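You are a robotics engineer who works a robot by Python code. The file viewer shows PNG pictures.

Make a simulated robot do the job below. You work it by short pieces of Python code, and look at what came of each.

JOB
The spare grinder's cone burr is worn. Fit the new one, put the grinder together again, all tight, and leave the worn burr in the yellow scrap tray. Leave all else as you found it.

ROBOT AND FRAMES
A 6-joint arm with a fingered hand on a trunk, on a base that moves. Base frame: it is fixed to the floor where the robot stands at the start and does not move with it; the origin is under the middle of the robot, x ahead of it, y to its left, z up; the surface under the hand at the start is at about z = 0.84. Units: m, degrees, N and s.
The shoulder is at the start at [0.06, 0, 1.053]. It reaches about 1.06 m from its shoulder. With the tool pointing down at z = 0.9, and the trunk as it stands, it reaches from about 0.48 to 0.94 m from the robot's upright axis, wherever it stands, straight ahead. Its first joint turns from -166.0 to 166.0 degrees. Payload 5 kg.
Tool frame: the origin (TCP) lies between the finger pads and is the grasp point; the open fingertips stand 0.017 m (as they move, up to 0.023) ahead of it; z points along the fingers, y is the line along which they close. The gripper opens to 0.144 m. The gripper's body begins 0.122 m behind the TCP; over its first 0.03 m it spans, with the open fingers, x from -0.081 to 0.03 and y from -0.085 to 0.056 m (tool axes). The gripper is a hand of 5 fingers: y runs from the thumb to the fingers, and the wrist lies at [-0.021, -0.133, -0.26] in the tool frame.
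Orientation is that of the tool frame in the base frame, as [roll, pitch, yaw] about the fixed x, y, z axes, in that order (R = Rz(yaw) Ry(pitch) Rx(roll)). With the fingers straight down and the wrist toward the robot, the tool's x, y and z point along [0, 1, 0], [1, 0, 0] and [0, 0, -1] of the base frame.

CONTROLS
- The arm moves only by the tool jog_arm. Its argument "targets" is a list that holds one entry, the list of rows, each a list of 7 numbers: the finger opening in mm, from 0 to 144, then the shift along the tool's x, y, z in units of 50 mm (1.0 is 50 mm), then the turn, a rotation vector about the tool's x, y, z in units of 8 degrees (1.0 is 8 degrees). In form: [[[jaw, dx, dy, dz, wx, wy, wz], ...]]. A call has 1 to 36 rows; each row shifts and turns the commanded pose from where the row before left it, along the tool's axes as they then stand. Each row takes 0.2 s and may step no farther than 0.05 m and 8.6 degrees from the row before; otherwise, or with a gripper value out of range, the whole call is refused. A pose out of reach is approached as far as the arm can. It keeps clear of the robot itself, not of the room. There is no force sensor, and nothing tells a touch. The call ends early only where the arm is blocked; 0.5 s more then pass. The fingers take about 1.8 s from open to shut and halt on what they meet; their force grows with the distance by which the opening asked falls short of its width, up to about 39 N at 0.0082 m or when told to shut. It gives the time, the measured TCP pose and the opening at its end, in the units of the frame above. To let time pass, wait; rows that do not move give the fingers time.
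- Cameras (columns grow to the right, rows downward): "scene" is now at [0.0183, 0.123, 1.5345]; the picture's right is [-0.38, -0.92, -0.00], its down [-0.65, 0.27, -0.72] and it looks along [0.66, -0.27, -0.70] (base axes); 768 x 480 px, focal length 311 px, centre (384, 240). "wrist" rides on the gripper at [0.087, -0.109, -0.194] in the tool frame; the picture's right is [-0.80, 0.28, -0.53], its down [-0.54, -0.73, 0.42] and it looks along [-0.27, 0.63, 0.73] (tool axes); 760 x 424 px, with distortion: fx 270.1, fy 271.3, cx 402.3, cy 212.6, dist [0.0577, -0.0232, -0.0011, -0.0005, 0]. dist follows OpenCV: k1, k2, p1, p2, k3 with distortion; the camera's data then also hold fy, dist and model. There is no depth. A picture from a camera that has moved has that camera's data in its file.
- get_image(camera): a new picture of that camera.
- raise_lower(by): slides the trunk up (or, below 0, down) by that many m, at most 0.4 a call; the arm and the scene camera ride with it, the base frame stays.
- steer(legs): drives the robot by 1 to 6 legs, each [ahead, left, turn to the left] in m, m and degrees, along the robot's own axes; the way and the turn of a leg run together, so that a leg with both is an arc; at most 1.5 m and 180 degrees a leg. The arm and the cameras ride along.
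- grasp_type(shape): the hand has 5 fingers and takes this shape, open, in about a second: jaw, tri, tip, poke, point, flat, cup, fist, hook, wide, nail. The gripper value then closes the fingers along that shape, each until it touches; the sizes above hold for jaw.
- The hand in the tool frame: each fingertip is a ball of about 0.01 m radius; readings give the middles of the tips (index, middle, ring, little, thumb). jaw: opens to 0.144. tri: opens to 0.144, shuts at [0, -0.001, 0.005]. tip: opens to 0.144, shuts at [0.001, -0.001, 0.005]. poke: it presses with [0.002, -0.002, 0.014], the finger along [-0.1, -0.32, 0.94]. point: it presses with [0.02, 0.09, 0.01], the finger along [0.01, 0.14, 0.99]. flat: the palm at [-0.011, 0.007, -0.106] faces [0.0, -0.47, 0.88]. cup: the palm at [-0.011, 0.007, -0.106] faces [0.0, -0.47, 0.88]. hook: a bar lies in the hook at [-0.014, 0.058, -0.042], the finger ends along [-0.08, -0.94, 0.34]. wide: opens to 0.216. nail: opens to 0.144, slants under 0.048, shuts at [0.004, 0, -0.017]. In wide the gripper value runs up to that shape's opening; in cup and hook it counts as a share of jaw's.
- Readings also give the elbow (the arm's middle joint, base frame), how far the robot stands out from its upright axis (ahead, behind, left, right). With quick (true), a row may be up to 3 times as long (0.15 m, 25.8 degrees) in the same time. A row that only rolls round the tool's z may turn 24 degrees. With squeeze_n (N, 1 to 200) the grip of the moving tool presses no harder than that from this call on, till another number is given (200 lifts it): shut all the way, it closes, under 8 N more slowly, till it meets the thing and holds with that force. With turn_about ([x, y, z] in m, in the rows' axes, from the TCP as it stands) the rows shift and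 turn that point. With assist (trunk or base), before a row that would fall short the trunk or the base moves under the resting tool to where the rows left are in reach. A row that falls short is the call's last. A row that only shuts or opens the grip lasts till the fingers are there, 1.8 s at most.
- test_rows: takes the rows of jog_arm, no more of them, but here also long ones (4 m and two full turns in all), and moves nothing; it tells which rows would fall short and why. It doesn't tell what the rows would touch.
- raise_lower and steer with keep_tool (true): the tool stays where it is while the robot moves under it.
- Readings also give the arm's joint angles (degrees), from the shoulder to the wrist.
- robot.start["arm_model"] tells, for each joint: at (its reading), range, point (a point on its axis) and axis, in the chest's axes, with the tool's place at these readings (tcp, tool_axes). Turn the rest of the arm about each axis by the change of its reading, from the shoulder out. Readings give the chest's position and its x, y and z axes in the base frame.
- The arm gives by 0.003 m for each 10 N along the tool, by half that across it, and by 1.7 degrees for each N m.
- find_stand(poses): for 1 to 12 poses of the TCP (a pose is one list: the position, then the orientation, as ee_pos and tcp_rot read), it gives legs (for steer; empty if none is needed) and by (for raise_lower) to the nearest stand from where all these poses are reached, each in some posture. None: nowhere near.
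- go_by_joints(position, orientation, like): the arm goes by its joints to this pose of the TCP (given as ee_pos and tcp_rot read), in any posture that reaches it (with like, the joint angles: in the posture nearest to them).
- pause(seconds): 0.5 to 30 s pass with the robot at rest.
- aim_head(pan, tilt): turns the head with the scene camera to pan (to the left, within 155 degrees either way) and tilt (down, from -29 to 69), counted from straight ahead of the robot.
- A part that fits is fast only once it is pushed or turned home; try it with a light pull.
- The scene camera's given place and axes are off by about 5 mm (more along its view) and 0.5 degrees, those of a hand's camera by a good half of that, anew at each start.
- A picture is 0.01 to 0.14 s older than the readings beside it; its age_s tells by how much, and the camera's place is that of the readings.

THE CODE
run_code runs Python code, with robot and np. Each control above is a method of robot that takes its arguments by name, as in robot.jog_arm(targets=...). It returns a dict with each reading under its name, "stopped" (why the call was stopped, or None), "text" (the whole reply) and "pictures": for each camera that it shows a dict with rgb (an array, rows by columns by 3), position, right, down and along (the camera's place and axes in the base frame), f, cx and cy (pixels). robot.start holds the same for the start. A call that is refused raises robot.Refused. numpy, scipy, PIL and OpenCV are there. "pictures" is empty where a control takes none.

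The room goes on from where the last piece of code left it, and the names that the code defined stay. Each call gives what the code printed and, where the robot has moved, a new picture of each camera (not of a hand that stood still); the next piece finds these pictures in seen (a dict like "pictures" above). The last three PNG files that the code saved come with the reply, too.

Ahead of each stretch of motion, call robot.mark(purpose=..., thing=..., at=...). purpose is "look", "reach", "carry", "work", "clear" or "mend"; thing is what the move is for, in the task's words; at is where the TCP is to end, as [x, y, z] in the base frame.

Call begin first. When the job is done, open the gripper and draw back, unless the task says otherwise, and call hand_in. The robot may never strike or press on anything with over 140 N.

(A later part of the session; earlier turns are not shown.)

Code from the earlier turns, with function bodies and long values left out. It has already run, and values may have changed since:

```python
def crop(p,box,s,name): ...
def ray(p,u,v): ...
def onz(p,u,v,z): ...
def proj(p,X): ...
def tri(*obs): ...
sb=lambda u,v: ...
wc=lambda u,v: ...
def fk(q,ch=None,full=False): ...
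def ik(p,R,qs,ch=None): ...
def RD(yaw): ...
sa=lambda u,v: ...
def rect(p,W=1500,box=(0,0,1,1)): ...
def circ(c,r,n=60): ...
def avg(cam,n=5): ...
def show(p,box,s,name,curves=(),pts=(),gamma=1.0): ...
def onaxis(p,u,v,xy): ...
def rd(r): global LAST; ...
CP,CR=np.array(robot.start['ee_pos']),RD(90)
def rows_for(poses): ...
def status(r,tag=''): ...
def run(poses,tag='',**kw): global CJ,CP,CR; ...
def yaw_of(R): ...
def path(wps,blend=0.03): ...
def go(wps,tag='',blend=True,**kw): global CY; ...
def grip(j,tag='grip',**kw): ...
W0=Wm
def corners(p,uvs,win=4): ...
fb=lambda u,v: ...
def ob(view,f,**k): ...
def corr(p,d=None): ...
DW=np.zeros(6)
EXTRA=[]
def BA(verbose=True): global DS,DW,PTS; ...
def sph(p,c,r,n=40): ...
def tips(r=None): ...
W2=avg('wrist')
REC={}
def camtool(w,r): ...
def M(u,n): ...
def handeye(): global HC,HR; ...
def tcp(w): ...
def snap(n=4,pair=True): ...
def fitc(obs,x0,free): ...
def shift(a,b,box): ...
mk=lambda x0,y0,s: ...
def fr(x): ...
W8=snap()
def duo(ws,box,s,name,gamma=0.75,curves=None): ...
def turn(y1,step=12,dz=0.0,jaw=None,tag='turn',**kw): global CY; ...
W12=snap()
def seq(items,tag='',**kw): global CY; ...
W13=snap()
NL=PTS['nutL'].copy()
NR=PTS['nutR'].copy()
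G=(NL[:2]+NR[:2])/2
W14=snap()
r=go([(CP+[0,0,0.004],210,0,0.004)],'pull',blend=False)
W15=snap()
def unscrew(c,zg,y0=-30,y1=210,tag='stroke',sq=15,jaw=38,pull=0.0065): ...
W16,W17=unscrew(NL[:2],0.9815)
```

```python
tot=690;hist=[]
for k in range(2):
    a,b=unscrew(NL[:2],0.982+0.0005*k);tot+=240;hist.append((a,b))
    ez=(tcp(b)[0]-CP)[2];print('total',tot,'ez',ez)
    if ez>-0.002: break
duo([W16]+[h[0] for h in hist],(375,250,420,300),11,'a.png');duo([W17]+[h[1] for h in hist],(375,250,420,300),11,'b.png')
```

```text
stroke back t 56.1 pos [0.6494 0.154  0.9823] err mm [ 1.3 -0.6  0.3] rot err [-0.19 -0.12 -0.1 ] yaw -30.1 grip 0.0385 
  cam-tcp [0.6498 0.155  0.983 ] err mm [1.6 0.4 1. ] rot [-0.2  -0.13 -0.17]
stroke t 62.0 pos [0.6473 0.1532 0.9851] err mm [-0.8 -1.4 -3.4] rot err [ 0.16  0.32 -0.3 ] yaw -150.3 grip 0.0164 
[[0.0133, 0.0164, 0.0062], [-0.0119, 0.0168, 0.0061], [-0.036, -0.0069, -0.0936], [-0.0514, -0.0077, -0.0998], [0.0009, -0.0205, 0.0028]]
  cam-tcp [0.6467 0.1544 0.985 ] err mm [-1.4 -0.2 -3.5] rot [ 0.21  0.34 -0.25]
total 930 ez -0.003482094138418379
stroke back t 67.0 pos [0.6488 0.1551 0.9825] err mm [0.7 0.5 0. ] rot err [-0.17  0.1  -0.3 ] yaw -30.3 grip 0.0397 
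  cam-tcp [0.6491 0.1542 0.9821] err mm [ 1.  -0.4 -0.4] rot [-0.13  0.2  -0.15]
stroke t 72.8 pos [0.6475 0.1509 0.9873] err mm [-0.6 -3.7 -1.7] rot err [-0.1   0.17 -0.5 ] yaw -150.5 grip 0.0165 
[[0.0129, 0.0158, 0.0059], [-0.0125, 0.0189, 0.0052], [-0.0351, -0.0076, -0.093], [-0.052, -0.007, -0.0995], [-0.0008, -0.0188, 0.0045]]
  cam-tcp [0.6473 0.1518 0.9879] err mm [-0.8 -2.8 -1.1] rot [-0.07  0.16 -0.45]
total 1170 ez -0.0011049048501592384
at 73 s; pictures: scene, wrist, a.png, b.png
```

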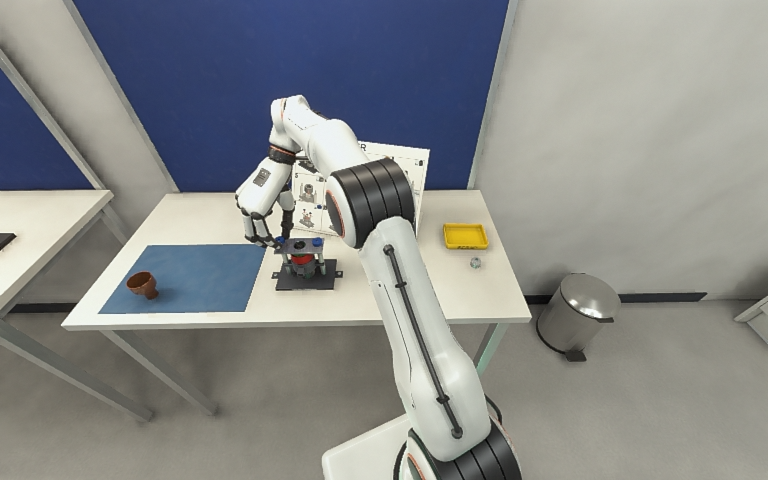

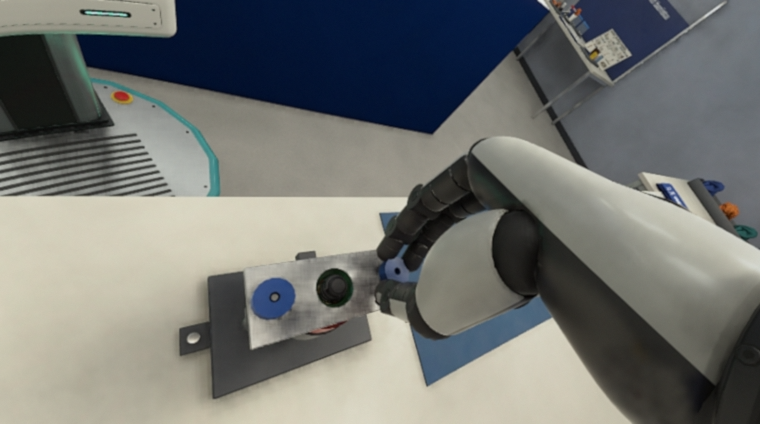

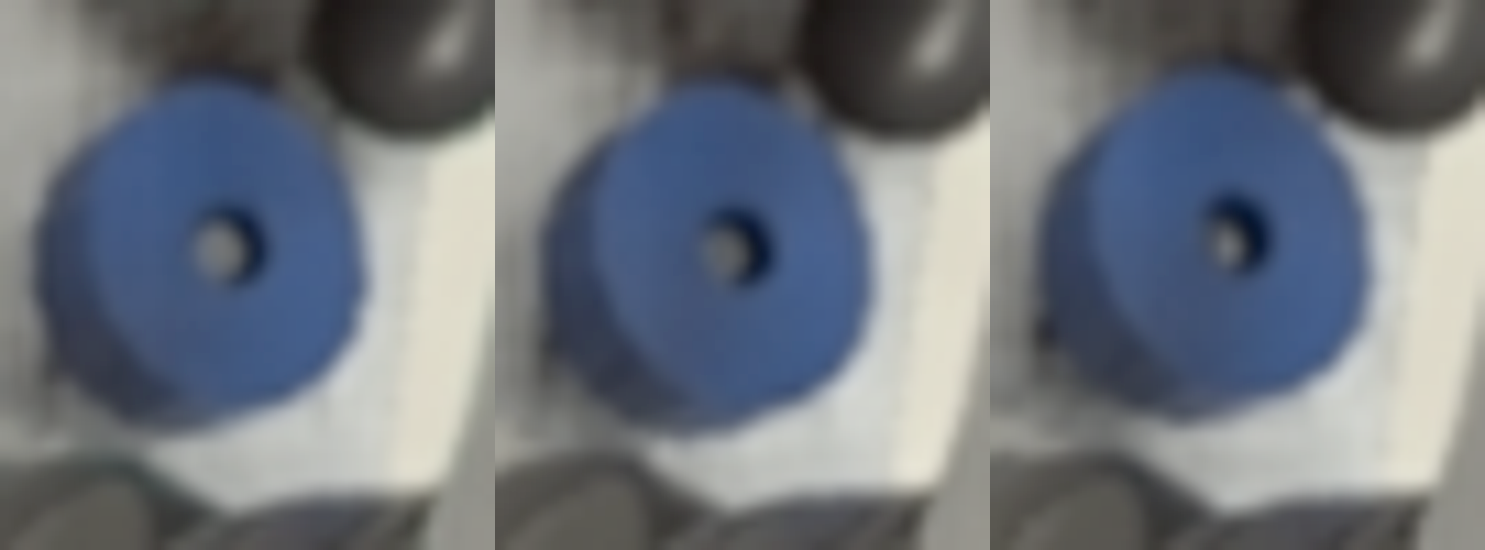

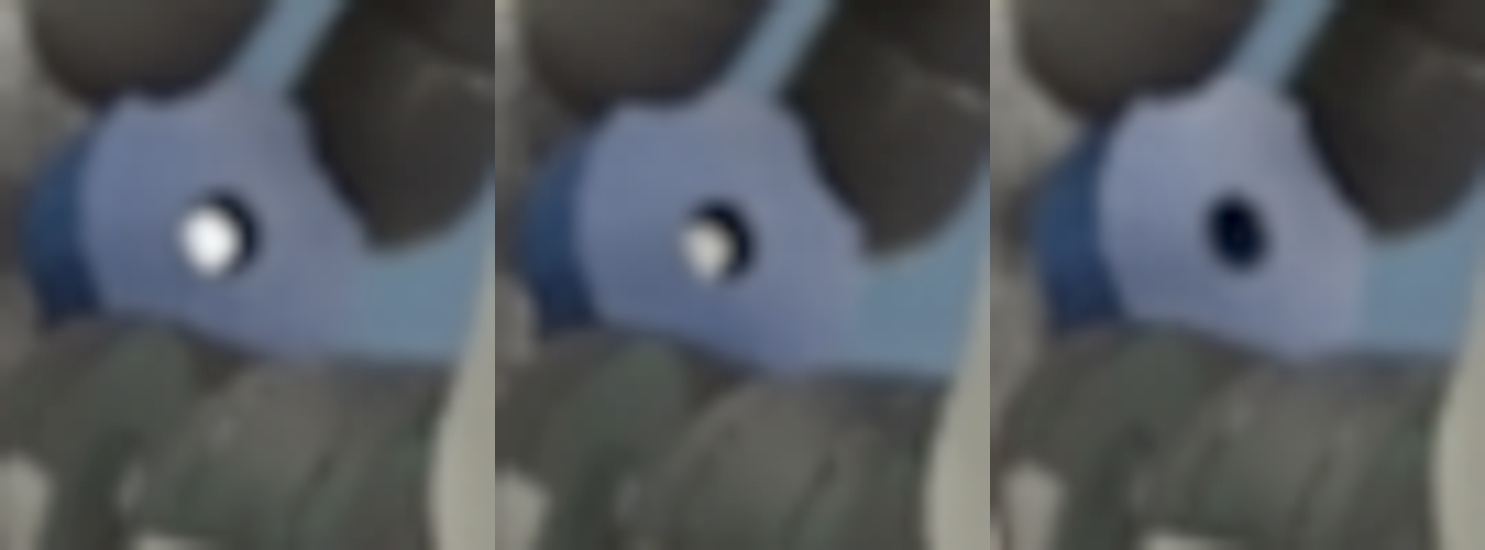

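```python
REC['nutL']=dict(W=hist[-1][1],cp=CP.copy())
NA=M(.33,-.065);NB=M(.26,-.065)
robot.mark(purpose='carry',thing='left blue thumb nut',at=[*NA,0.859])
r=go([([*NL[:2],1.008],210,0,0.007)],'lift',blend=False)
W20=snap();S20=avg('scene')
show(corr(W20),(330,235,430,325),10,'a.png',gamma=.75);show(S20,(262,222,332,268),12,'b.png');
```

```text
lift t 73.9 pos [0.6491 0.1527 1.009 ] err mm [ 1.  -1.9  1. ] rot err [-0.  -0.  -0.5] yaw -150.5 grip 0.0168 
  cam-tcp [0.649  0.156  1.0085] err mm [0.9 1.4 0.5] rot [-0.02  0.   -0.4 ]
at 74 s; pictures: scene, wrist, a.png, b.png
```

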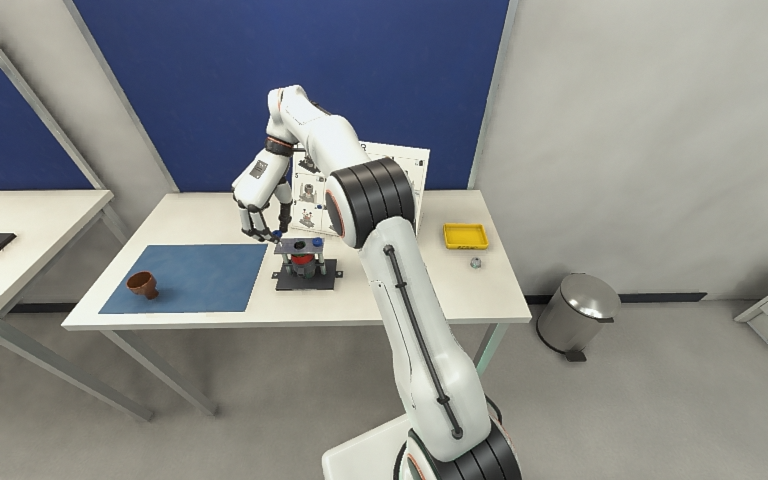

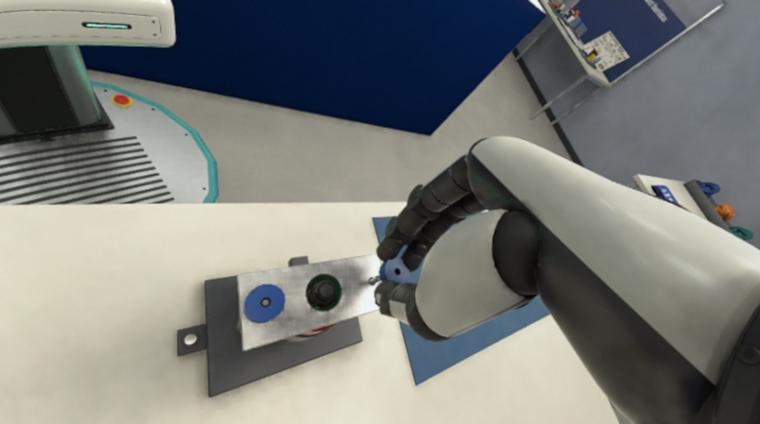

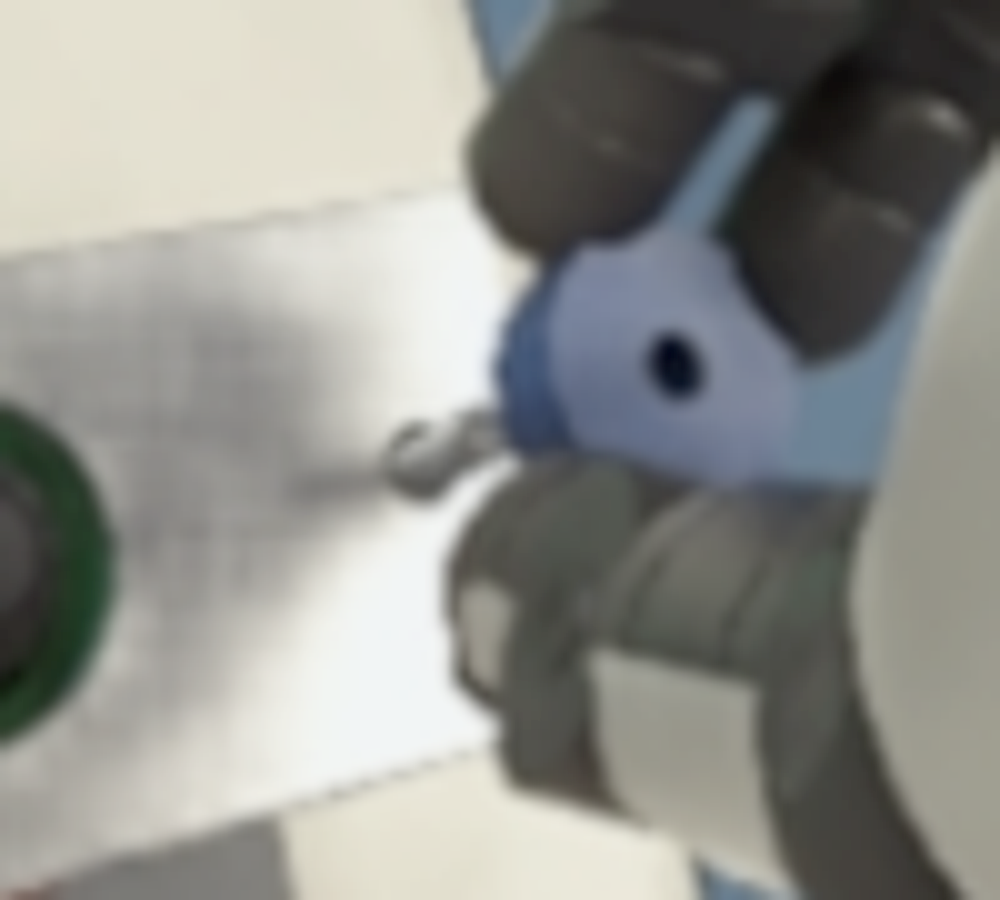

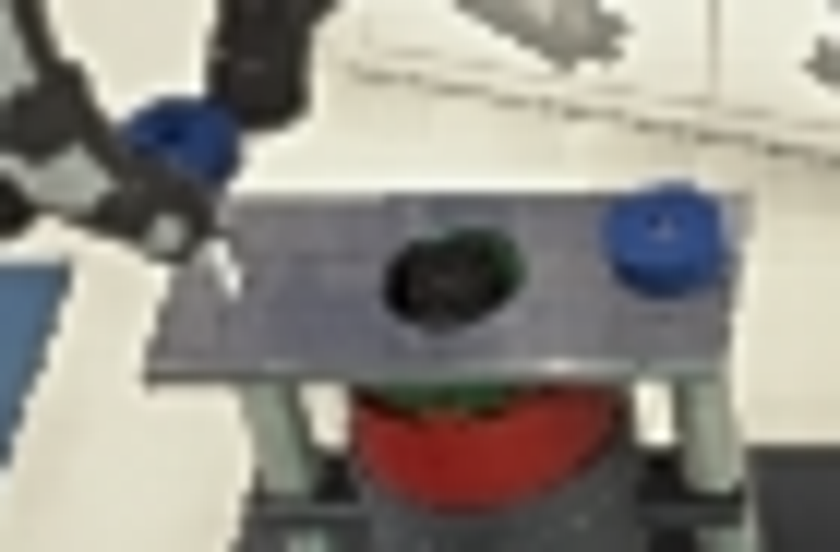

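```python
r=go([([*M(.16,-.03),1.0],150,0,0.04),([*NA,0.885],95,0,0.04),([*NA,0.859],95,0,0.009)],'nutL down')
W21=snap()
robot.mark(purpose='clear',thing='left blue thumb nut',at=[*NA,0.90])
grip(36,'open');W22=snap()
REC['nutL'].update(place=CP.copy(),pyaw=95,Wplace=W21,Wrel=W22)
duo([W20,W21,W22],(365,240,425,305),8,'a.png')
```

```text
nutL down t 78.2 pos [0.6947 0.4399 0.8601] err mm [ 1.  -0.6  1.1] rot err [ 0.2   0.02 -0.1 ] yaw 94.9 grip 0.0185 
  cam-tcp [0.6931 0.4404 0.8601] err mm [-0.6 -0.   1.1] rot [ 0.1   0.07 -0.13]
open t 79.7 pos [0.6955 0.4388 0.8603] err mm [ 1.8 -1.7  1.3] rot err [ 0.19  0.12 -0.3 ] yaw 94.7 grip 0.0403 
  cam-tcp [0.696  0.4401 0.8613] err mm [ 2.3 -0.3  2.3] rot [ 0.2  -0.03 -0.32]
at 80 s; pictures: scene, wrist, a.png
```

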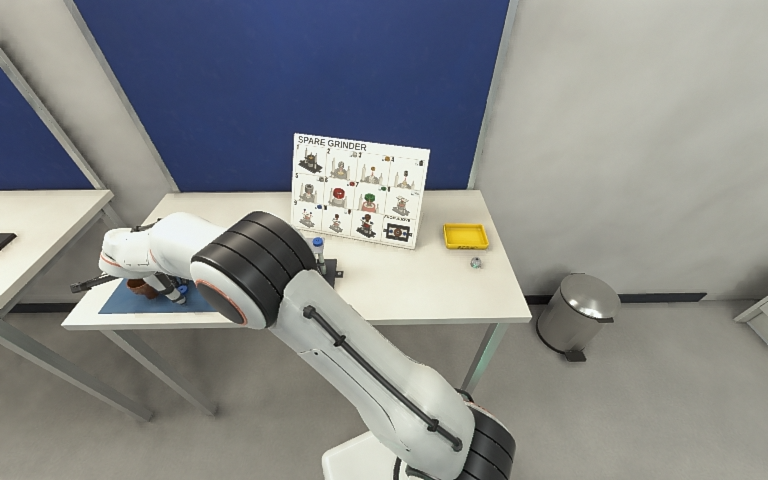

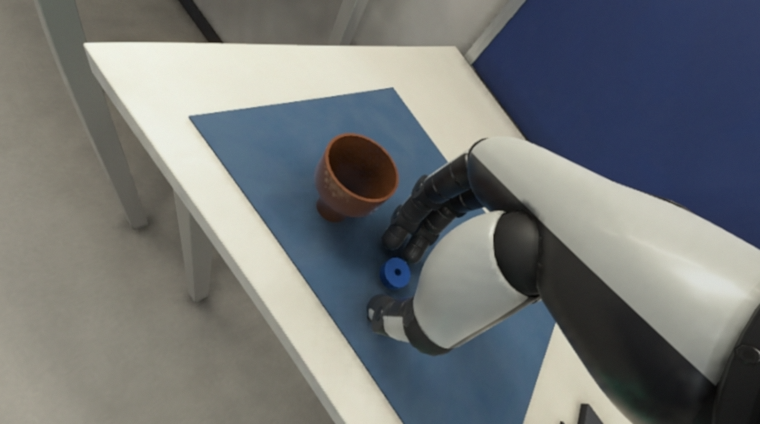

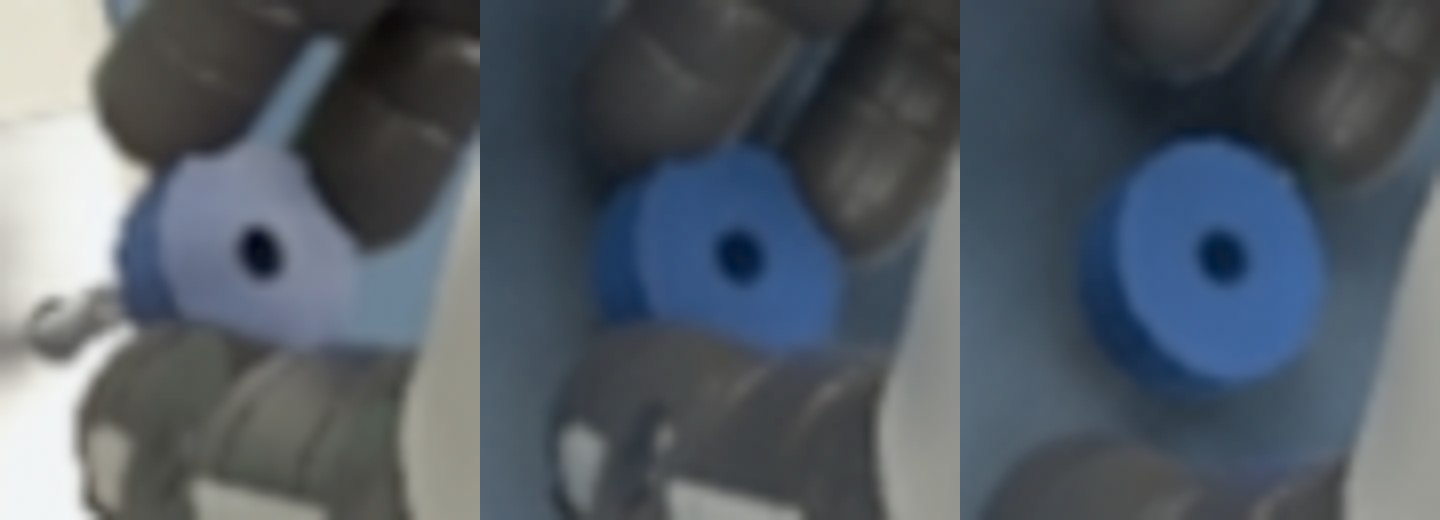

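```python
q=np.array([-12,3,0,115,-24,30,16.])
for y in (60,30,0,-30,-50,-65,-30,30,90,120,150,180,210):
    q,e=ik(np.r_[NR[:2],.982],RD(y),q);print(y,q.round(0),round(e,3))
wp=[([*NA,0.91],93,38,0.025),([*M(.16,-.03),1.02],25,40,0.04),([*NR[:2],1.015],-60,40,0.04),([*NR[:2],0.982],-62,40,0.012)]
F=path(wp);print(len(F));t=robot.test_rows(targets=[rows_for([(f[:3],RD(f[3]),f[4]) for f in F])]);print(t['text'])
```

```text
60 [-15.   4.   0. 115. -53.  48.  59.] 0.0
30 [-20.  12.   0. 104. -62.  75.  78.] 0.0
0 [-21.  23.   0.  90. -66. 101.  88.] 0.0
-30 [-18.  33.   0.  74. -69. 126.  95.] 0.0
-50 [-15.  40.   0.  64. -71. 142.  98.] 0.0
-65 [-12.  43.   0.  58. -73. 153. 101.] 0.0
-30 [-18.  33.   0.  74. -69. 126.  95.] 0.0
30 [-20.  12.   0. 104. -62.  75.  78.] 0.0
90 [ -6.   1.   0. 118. -16.  29.   5.] 0.0
120 [  3.   5.   0. 113.  25.  40. -67.] 0.0
150 [   7.   14.    0.  102.   24.   65. -106.] 0.0
180 [   7.   25.    0.   87.   11.   92. -136.] 0.0
210 [   4.   35.    0.   71.   -9.  117. -166.] 0.0
25
every row is in reach
fingertips at the last pose, as now bent (base frame): [[0.592, 0.041, 0.978], [0.582, 0.062, 0.977], [0.604, 0.101, 1.064], [0.598, 0.116, 1.073], [0.642, 0.08, 0.979]]
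at 80 s; pictures: scene, wrist
```

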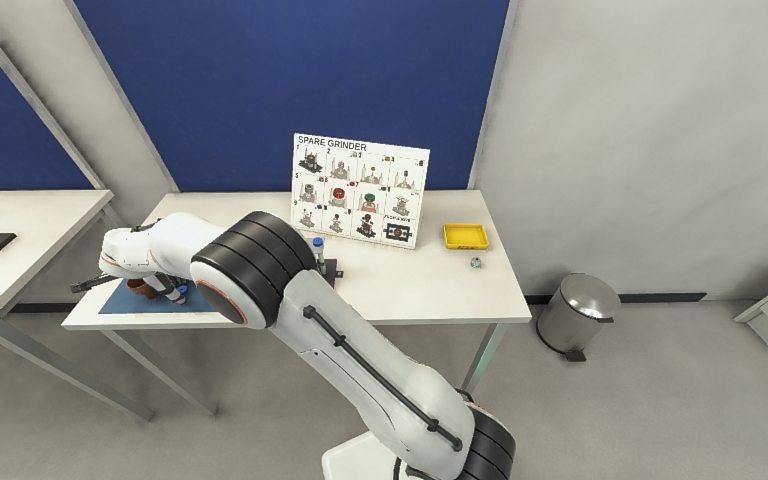

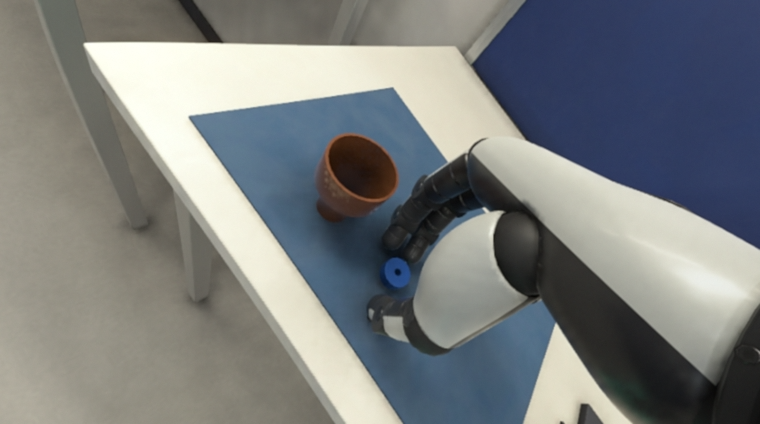

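```python
robot.mark(purpose='reach',thing='right blue thumb nut',at=[*NR[:2],0.982])
go(wp,'at nutR');W23=snap()
ok=np.abs(tcp(W23)[0]-CP)[:2].max()<0.003
duo([W23],(300,215,440,335),8,'a.png')
if ok:
    robot.mark(purpose='work',thing='right blue thumb nut',at=[*NR[:2],0.982])
    r=seq([('jaw',0),('turn',-34,7),('turn',210,14)],'stroke1',squeeze_n=25);print(r['fingertips'],r['joint angles'])
    W24=snap();duo([W24],(340,215,440,335),8,'b.png')
```

```text
at nutR t 85.2 pos [0.6131 0.0636 0.9831] err mm [ 0.6 -2.1  1.1] rot err [-0.05  0.09 -0.2 ] yaw -62.2 grip 0.0394 
  cam-tcp [0.6121 0.0648 0.9836] err mm [-0.5 -0.9  1.6] rot [ 0.04  0.11 -0.18]
stroke1 t 91.3 pos [0.6117 0.0638 0.9832] err mm [-0.8 -1.9  1.2] rot err [ 0.14 -0.04  0.  ] yaw -150.0 grip 0.0154 
[[0.0124, 0.0148, 0.0052], [-0.0119, 0.0168, 0.0042], [-0.0355, -0.0074, -0.0939], [-0.0525, -0.0074, -0.1008], [0.0004, -0.0185, 0.0045]] [3.8, 34.4, 0.0, 72.1, -9.0, 117.3, -166.3]
  cam-tcp [0.6117 0.0639 0.9828] err mm [-0.8 -1.8  0.8] rot [ 0.15  0.01 -0.03]
at 91 s; pictures: scene, wrist, a.png, b.png
```

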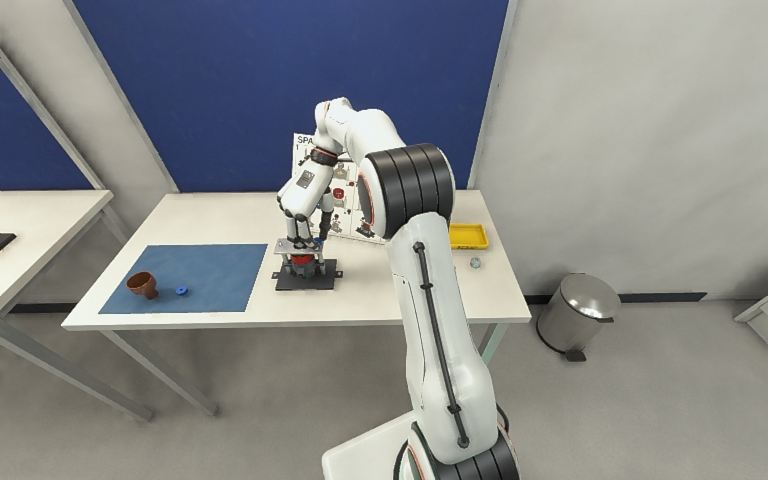

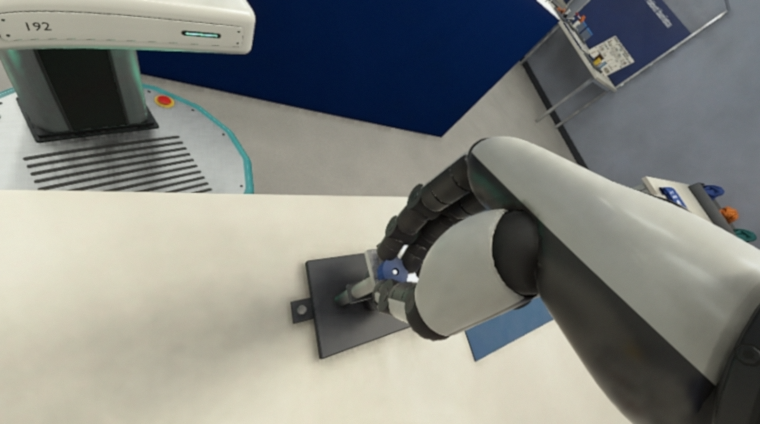

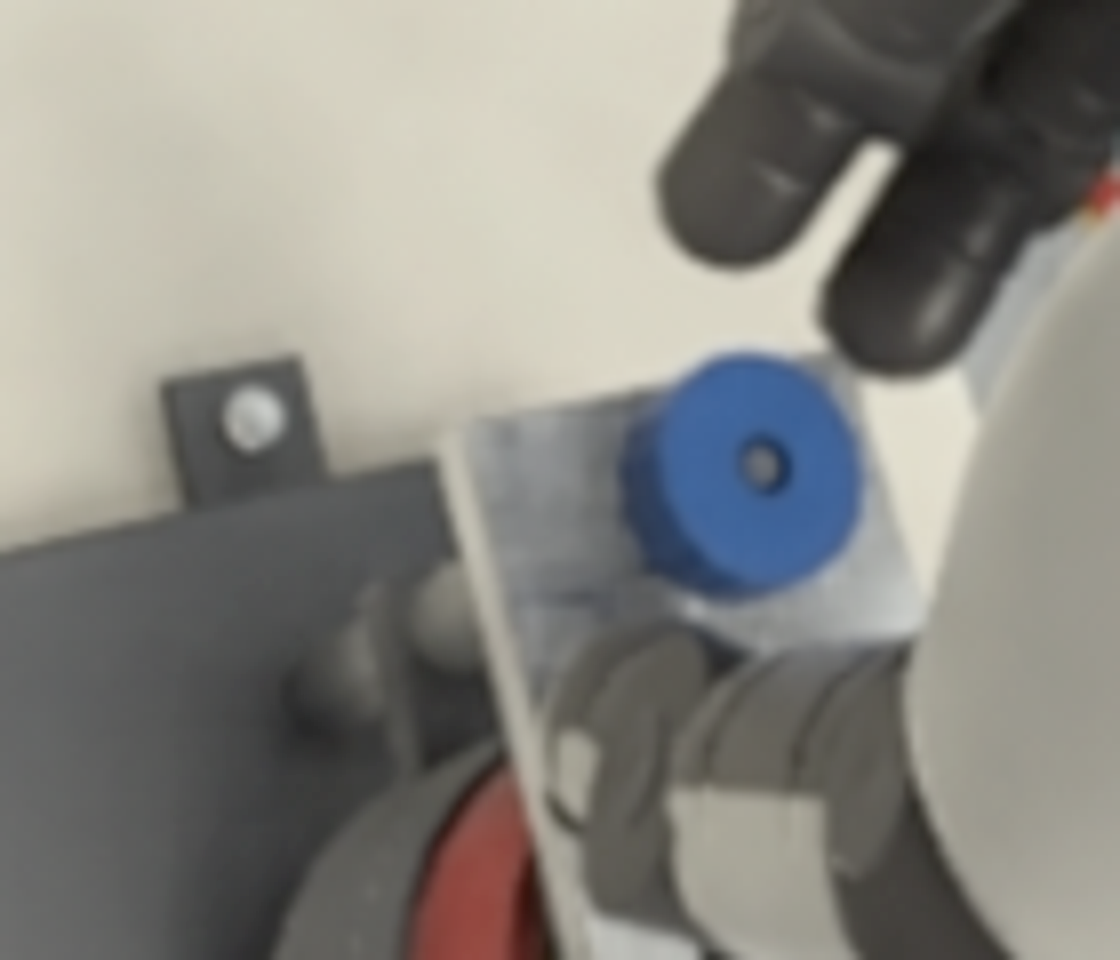

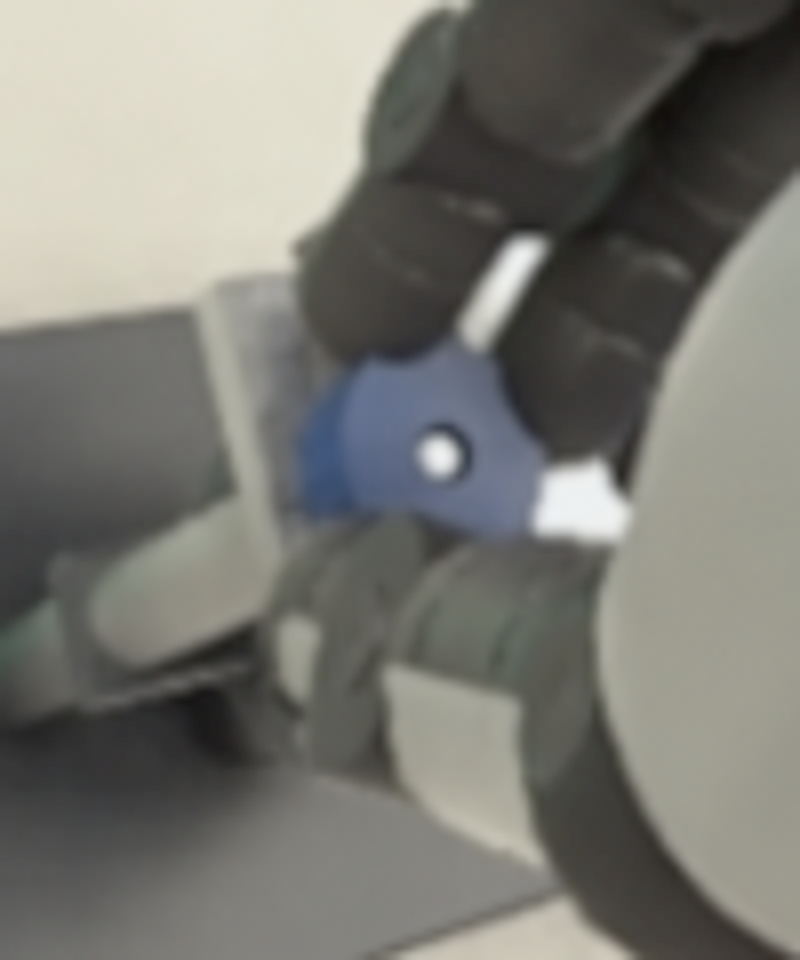

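```python
hist=[]
for k in range(3):
    z=0.9835+0.0005*k
    seq([('to',[*NR[:2],z]),('jaw',38),('turn',-63,21)],'back');a=snap()
    items=[('jaw',0),('turn',211,14)]
    if k==2: items+=[('to',[*NR[:2],z+0.0065])]
    r=seq(items,'stroke',squeeze_n=15);b=snap();hist.append((a,b))
duo([h[0] for h in hist],(375,250,420,300),11,'a.png');duo([h[1] for h in hist],(375,250,420,300),11,'b.png')
```

```text
back t 96.7 pos [0.6126 0.0634 0.984 ] err mm [ 0.1 -2.3  0.5] rot err [-0.4  -0.09 -0.3 ] yaw -63.3 grip 0.0387 
  cam-tcp [0.6131 0.0654 0.9844] err mm [ 0.6 -0.3  0.9] rot [-0.22 -0.02 -0.41]
stroke t 102.4 pos [0.6119 0.0635 0.9851] err mm [-0.6 -2.2  1.6] rot err [-0.03 -0.14 -0.  ] yaw -149.0 grip 0.0153 
  cam-tcp [0.6108 0.0624 0.9845] err mm [-1.7 -3.3  1. ] rot [-0.12 -0.07 -0.13]
back t 108.1 pos [0.6126 0.0647 0.9849] err mm [ 0.1 -1.   0.9] rot err [-0.22  0.22 -0.2 ] yaw -63.2 grip 0.0372 
  cam-tcp [0.6125 0.0649 0.9843] err mm [ 0.  -0.8  0.3] rot [-0.21  0.11 -0.27]
stroke t 113.8 pos [0.6118 0.0632 0.9851] err mm [-0.7 -2.5  1.1] rot err [ 0.1  -0.17 -0.5 ] yaw -149.5 grip 0.0163 
  cam-tcp [0.6124 0.0642 0.984 ] err mm [-0.1 -1.5  0. ] rot [ 0.05 -0.35 -0.38]
back t 119.2 pos [0.6129 0.0647 0.9859] err mm [ 0.4 -1.   1.4] rot err [-0.18  0.13 -0.1 ] yaw -63.1 grip 0.0389 
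  cam-tcp [0.6122 0.0659 0.9859] err mm [-0.3  0.2  1.4] rot [-0.11  0.11 -0.13]
stroke t 125.0 pos [0.612  0.0631 0.987 ] err mm [-0.5 -2.6 -4. ] rot err [-0.03 -0.14  0.2 ] yaw -148.8 grip 0.0177 
  cam-tcp [0.6132 0.0646 0.9869] err mm [ 0.7 -1.1 -4.1] rot [-0.13 -0.07  0.22]
at 125 s; pictures: scene, wrist, a.png, b.png
```

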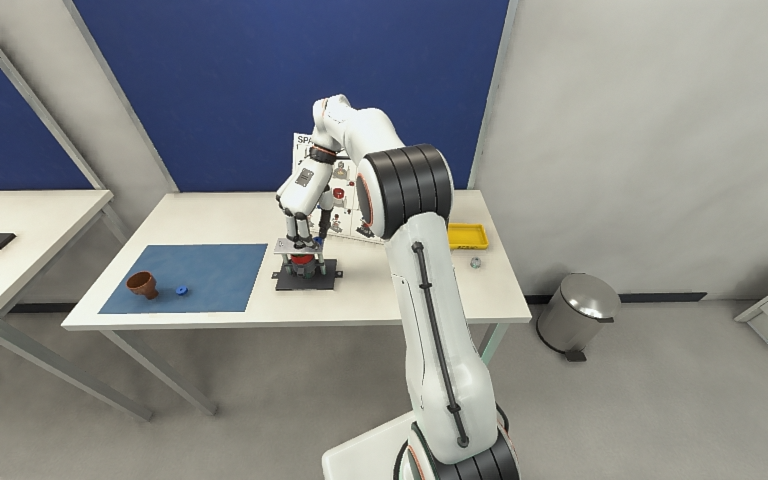

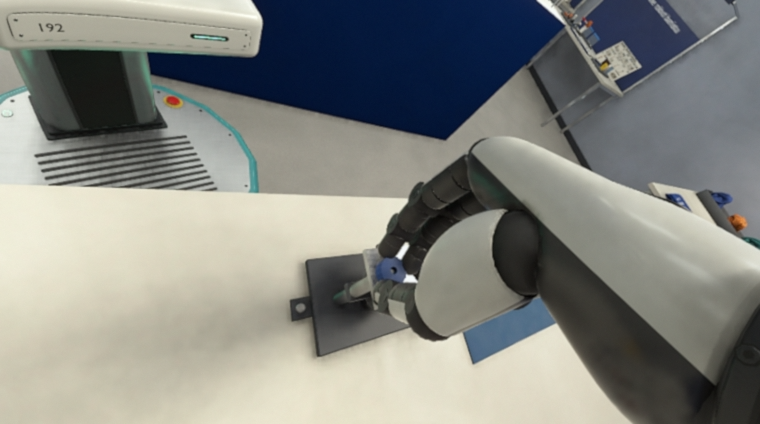

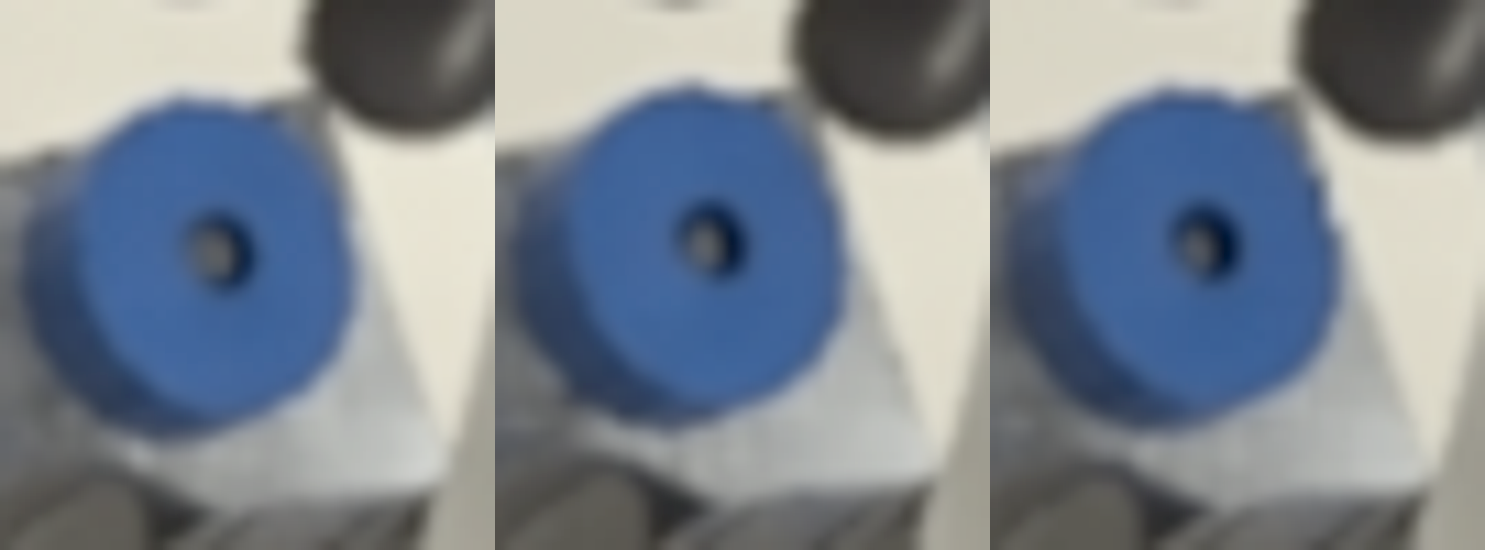

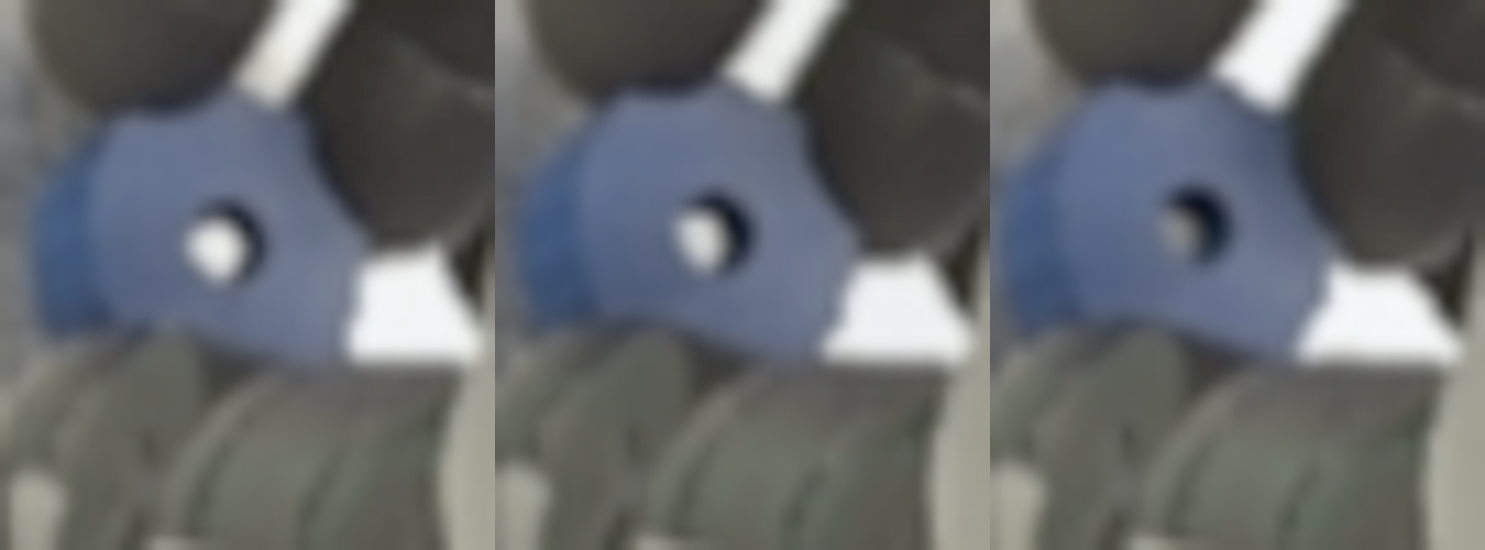

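```python
z=0.984
seq([('to',[*NR[:2],z]),('jaw',38),('turn',80,22)],'back');a=snap()
r=seq([('jaw',0),('turn',210,14),('to',[*NR[:2],z+0.0075])],'stroke',squeeze_n=15);b=snap()
duo([a,b],(375,250,420,300),11,'a.png')
```

```text
back t 129.0 pos [0.6124 0.0648 0.9837] err mm [-0.1 -0.9 -0.3] rot err [-0.12 -0.08 -0.2 ] yaw 79.8 grip 0.0378 
  cam-tcp [0.6135 0.0649 0.9843] err mm [ 0.9 -0.7  0.3] rot [-0.02 -0.07 -0.22]
stroke t 133.2 pos [0.6133 0.0644 0.9911] err mm [ 0.8 -1.3 -0.4] rot err [ 0.14 -0.04 -0.1 ] yaw -150.1 grip 0.0148 
  cam-tcp [0.6135 0.0662 0.9922] err mm [1.  0.5 0.7] rot [ 0.13 -0.01 -0.15]
at 133 s; pictures: scene, wrist, a.png
```

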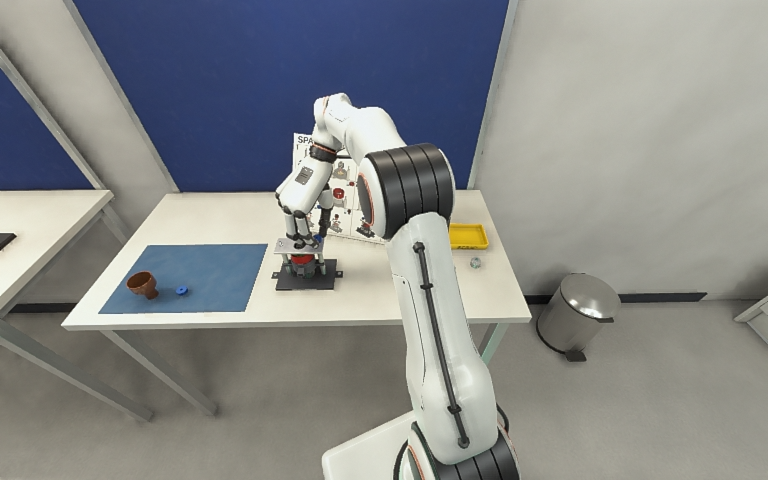

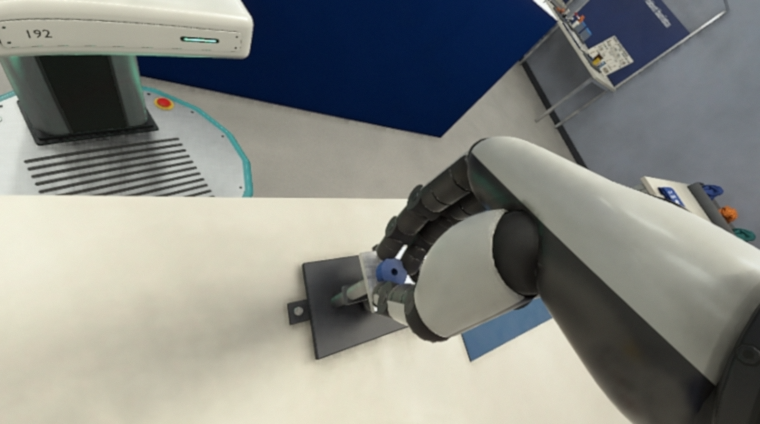

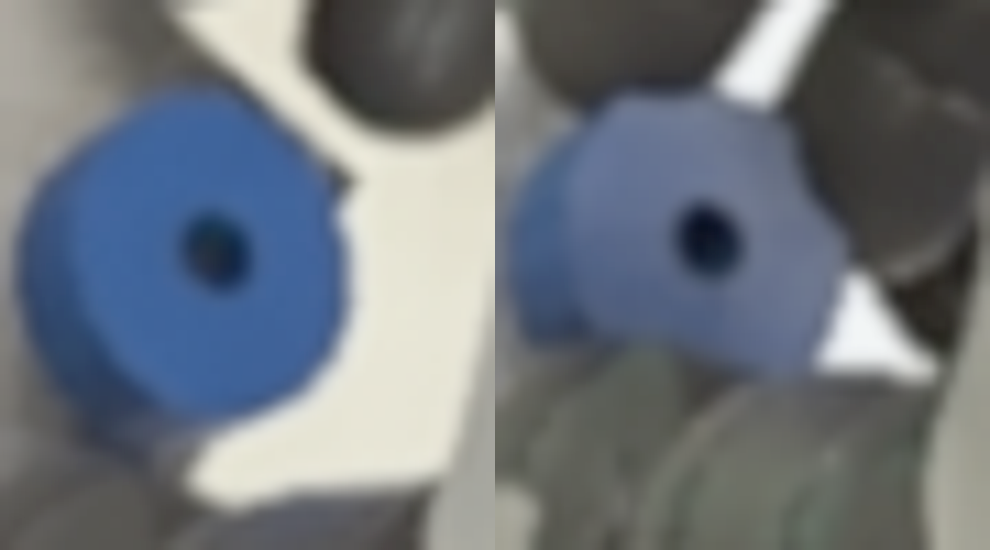

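```python
REC['nutR']=dict(W=b,cp=CP.copy())
robot.mark(purpose='carry',thing='right blue thumb nut',at=[*NB,0.86])
r=go([([*NR[:2],1.015],210,0,0.008),([*M(.15,-.03),1.012],145,0,0.04),([*NB,0.885],95,0,0.04),([*NB,0.8605],95,0,0.009)],'nutR down')
W25=snap()
robot.mark(purpose='clear',thing='right blue thumb nut',at=[*NB,0.90])
grip(36,'open');W26=snap()
REC['nutR'].update(place=CP.copy(),pyaw=95,Wplace=W25,Wrel=W26)
duo([W25,W26],(330,200,425,305),7,'a.png')
```

```text
nutR down t 138.0 pos [0.667  0.3736 0.8598] err mm [-0.5 -2.  -0.7] rot err [-0.33  0.27  0.1 ] yaw 95.1 grip 0.0153 
  cam-tcp [0.6688 0.3753 0.8603] err mm [ 1.3 -0.3 -0.2] rot [-0.39  0.18  0.13]
open t 139.5 pos [0.6673 0.3735 0.8596] err mm [-0.2 -2.1 -0.9] rot err [-0.43  0.36  0.1 ] yaw 95.1 grip 0.0382 
  cam-tcp [0.6691 0.3751 0.8601] err mm [ 1.6 -0.5 -0.4] rot [-0.42  0.24  0.14]
at 139 s; pictures: scene, wrist, a.png
```

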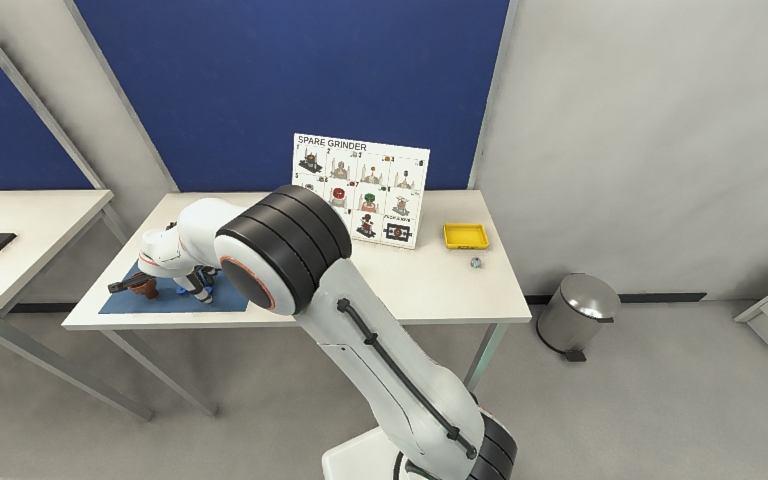

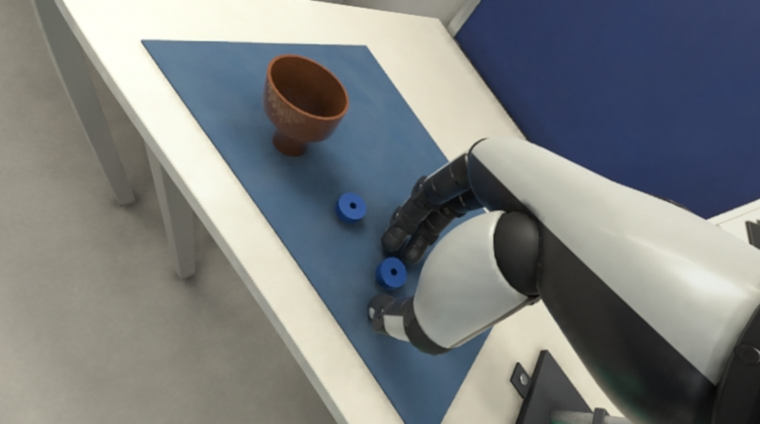

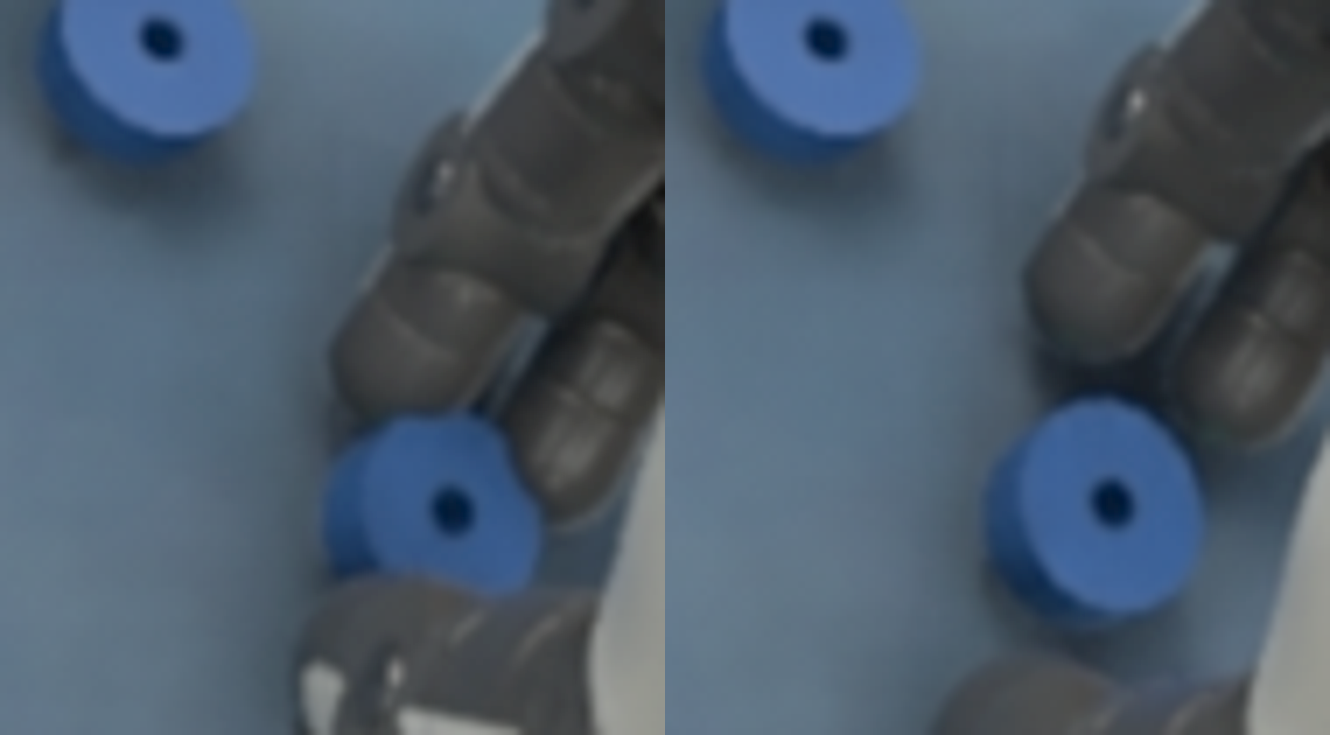

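```python
def cs(*L,c=None):
    c=G if c is None else c
    return [circ([*c,z],r) for z,r in L]
L=[(0.946,.030),(0.925,.030),(0.959,.024),(0.925,.034)]
show(corr(W0),(85,0,175,80),8,'a.png',cs(*L),gamma=.7)
show(corr(W2),(300,275,380,340),10,'b.png',cs(*L),gamma=.7)
show(corr(S20),(280,235,328,285),16,'c.png',cs(*L),gamma=.7);
```

```text
at 139 s; pictures: a.png, b.png, c.png
```

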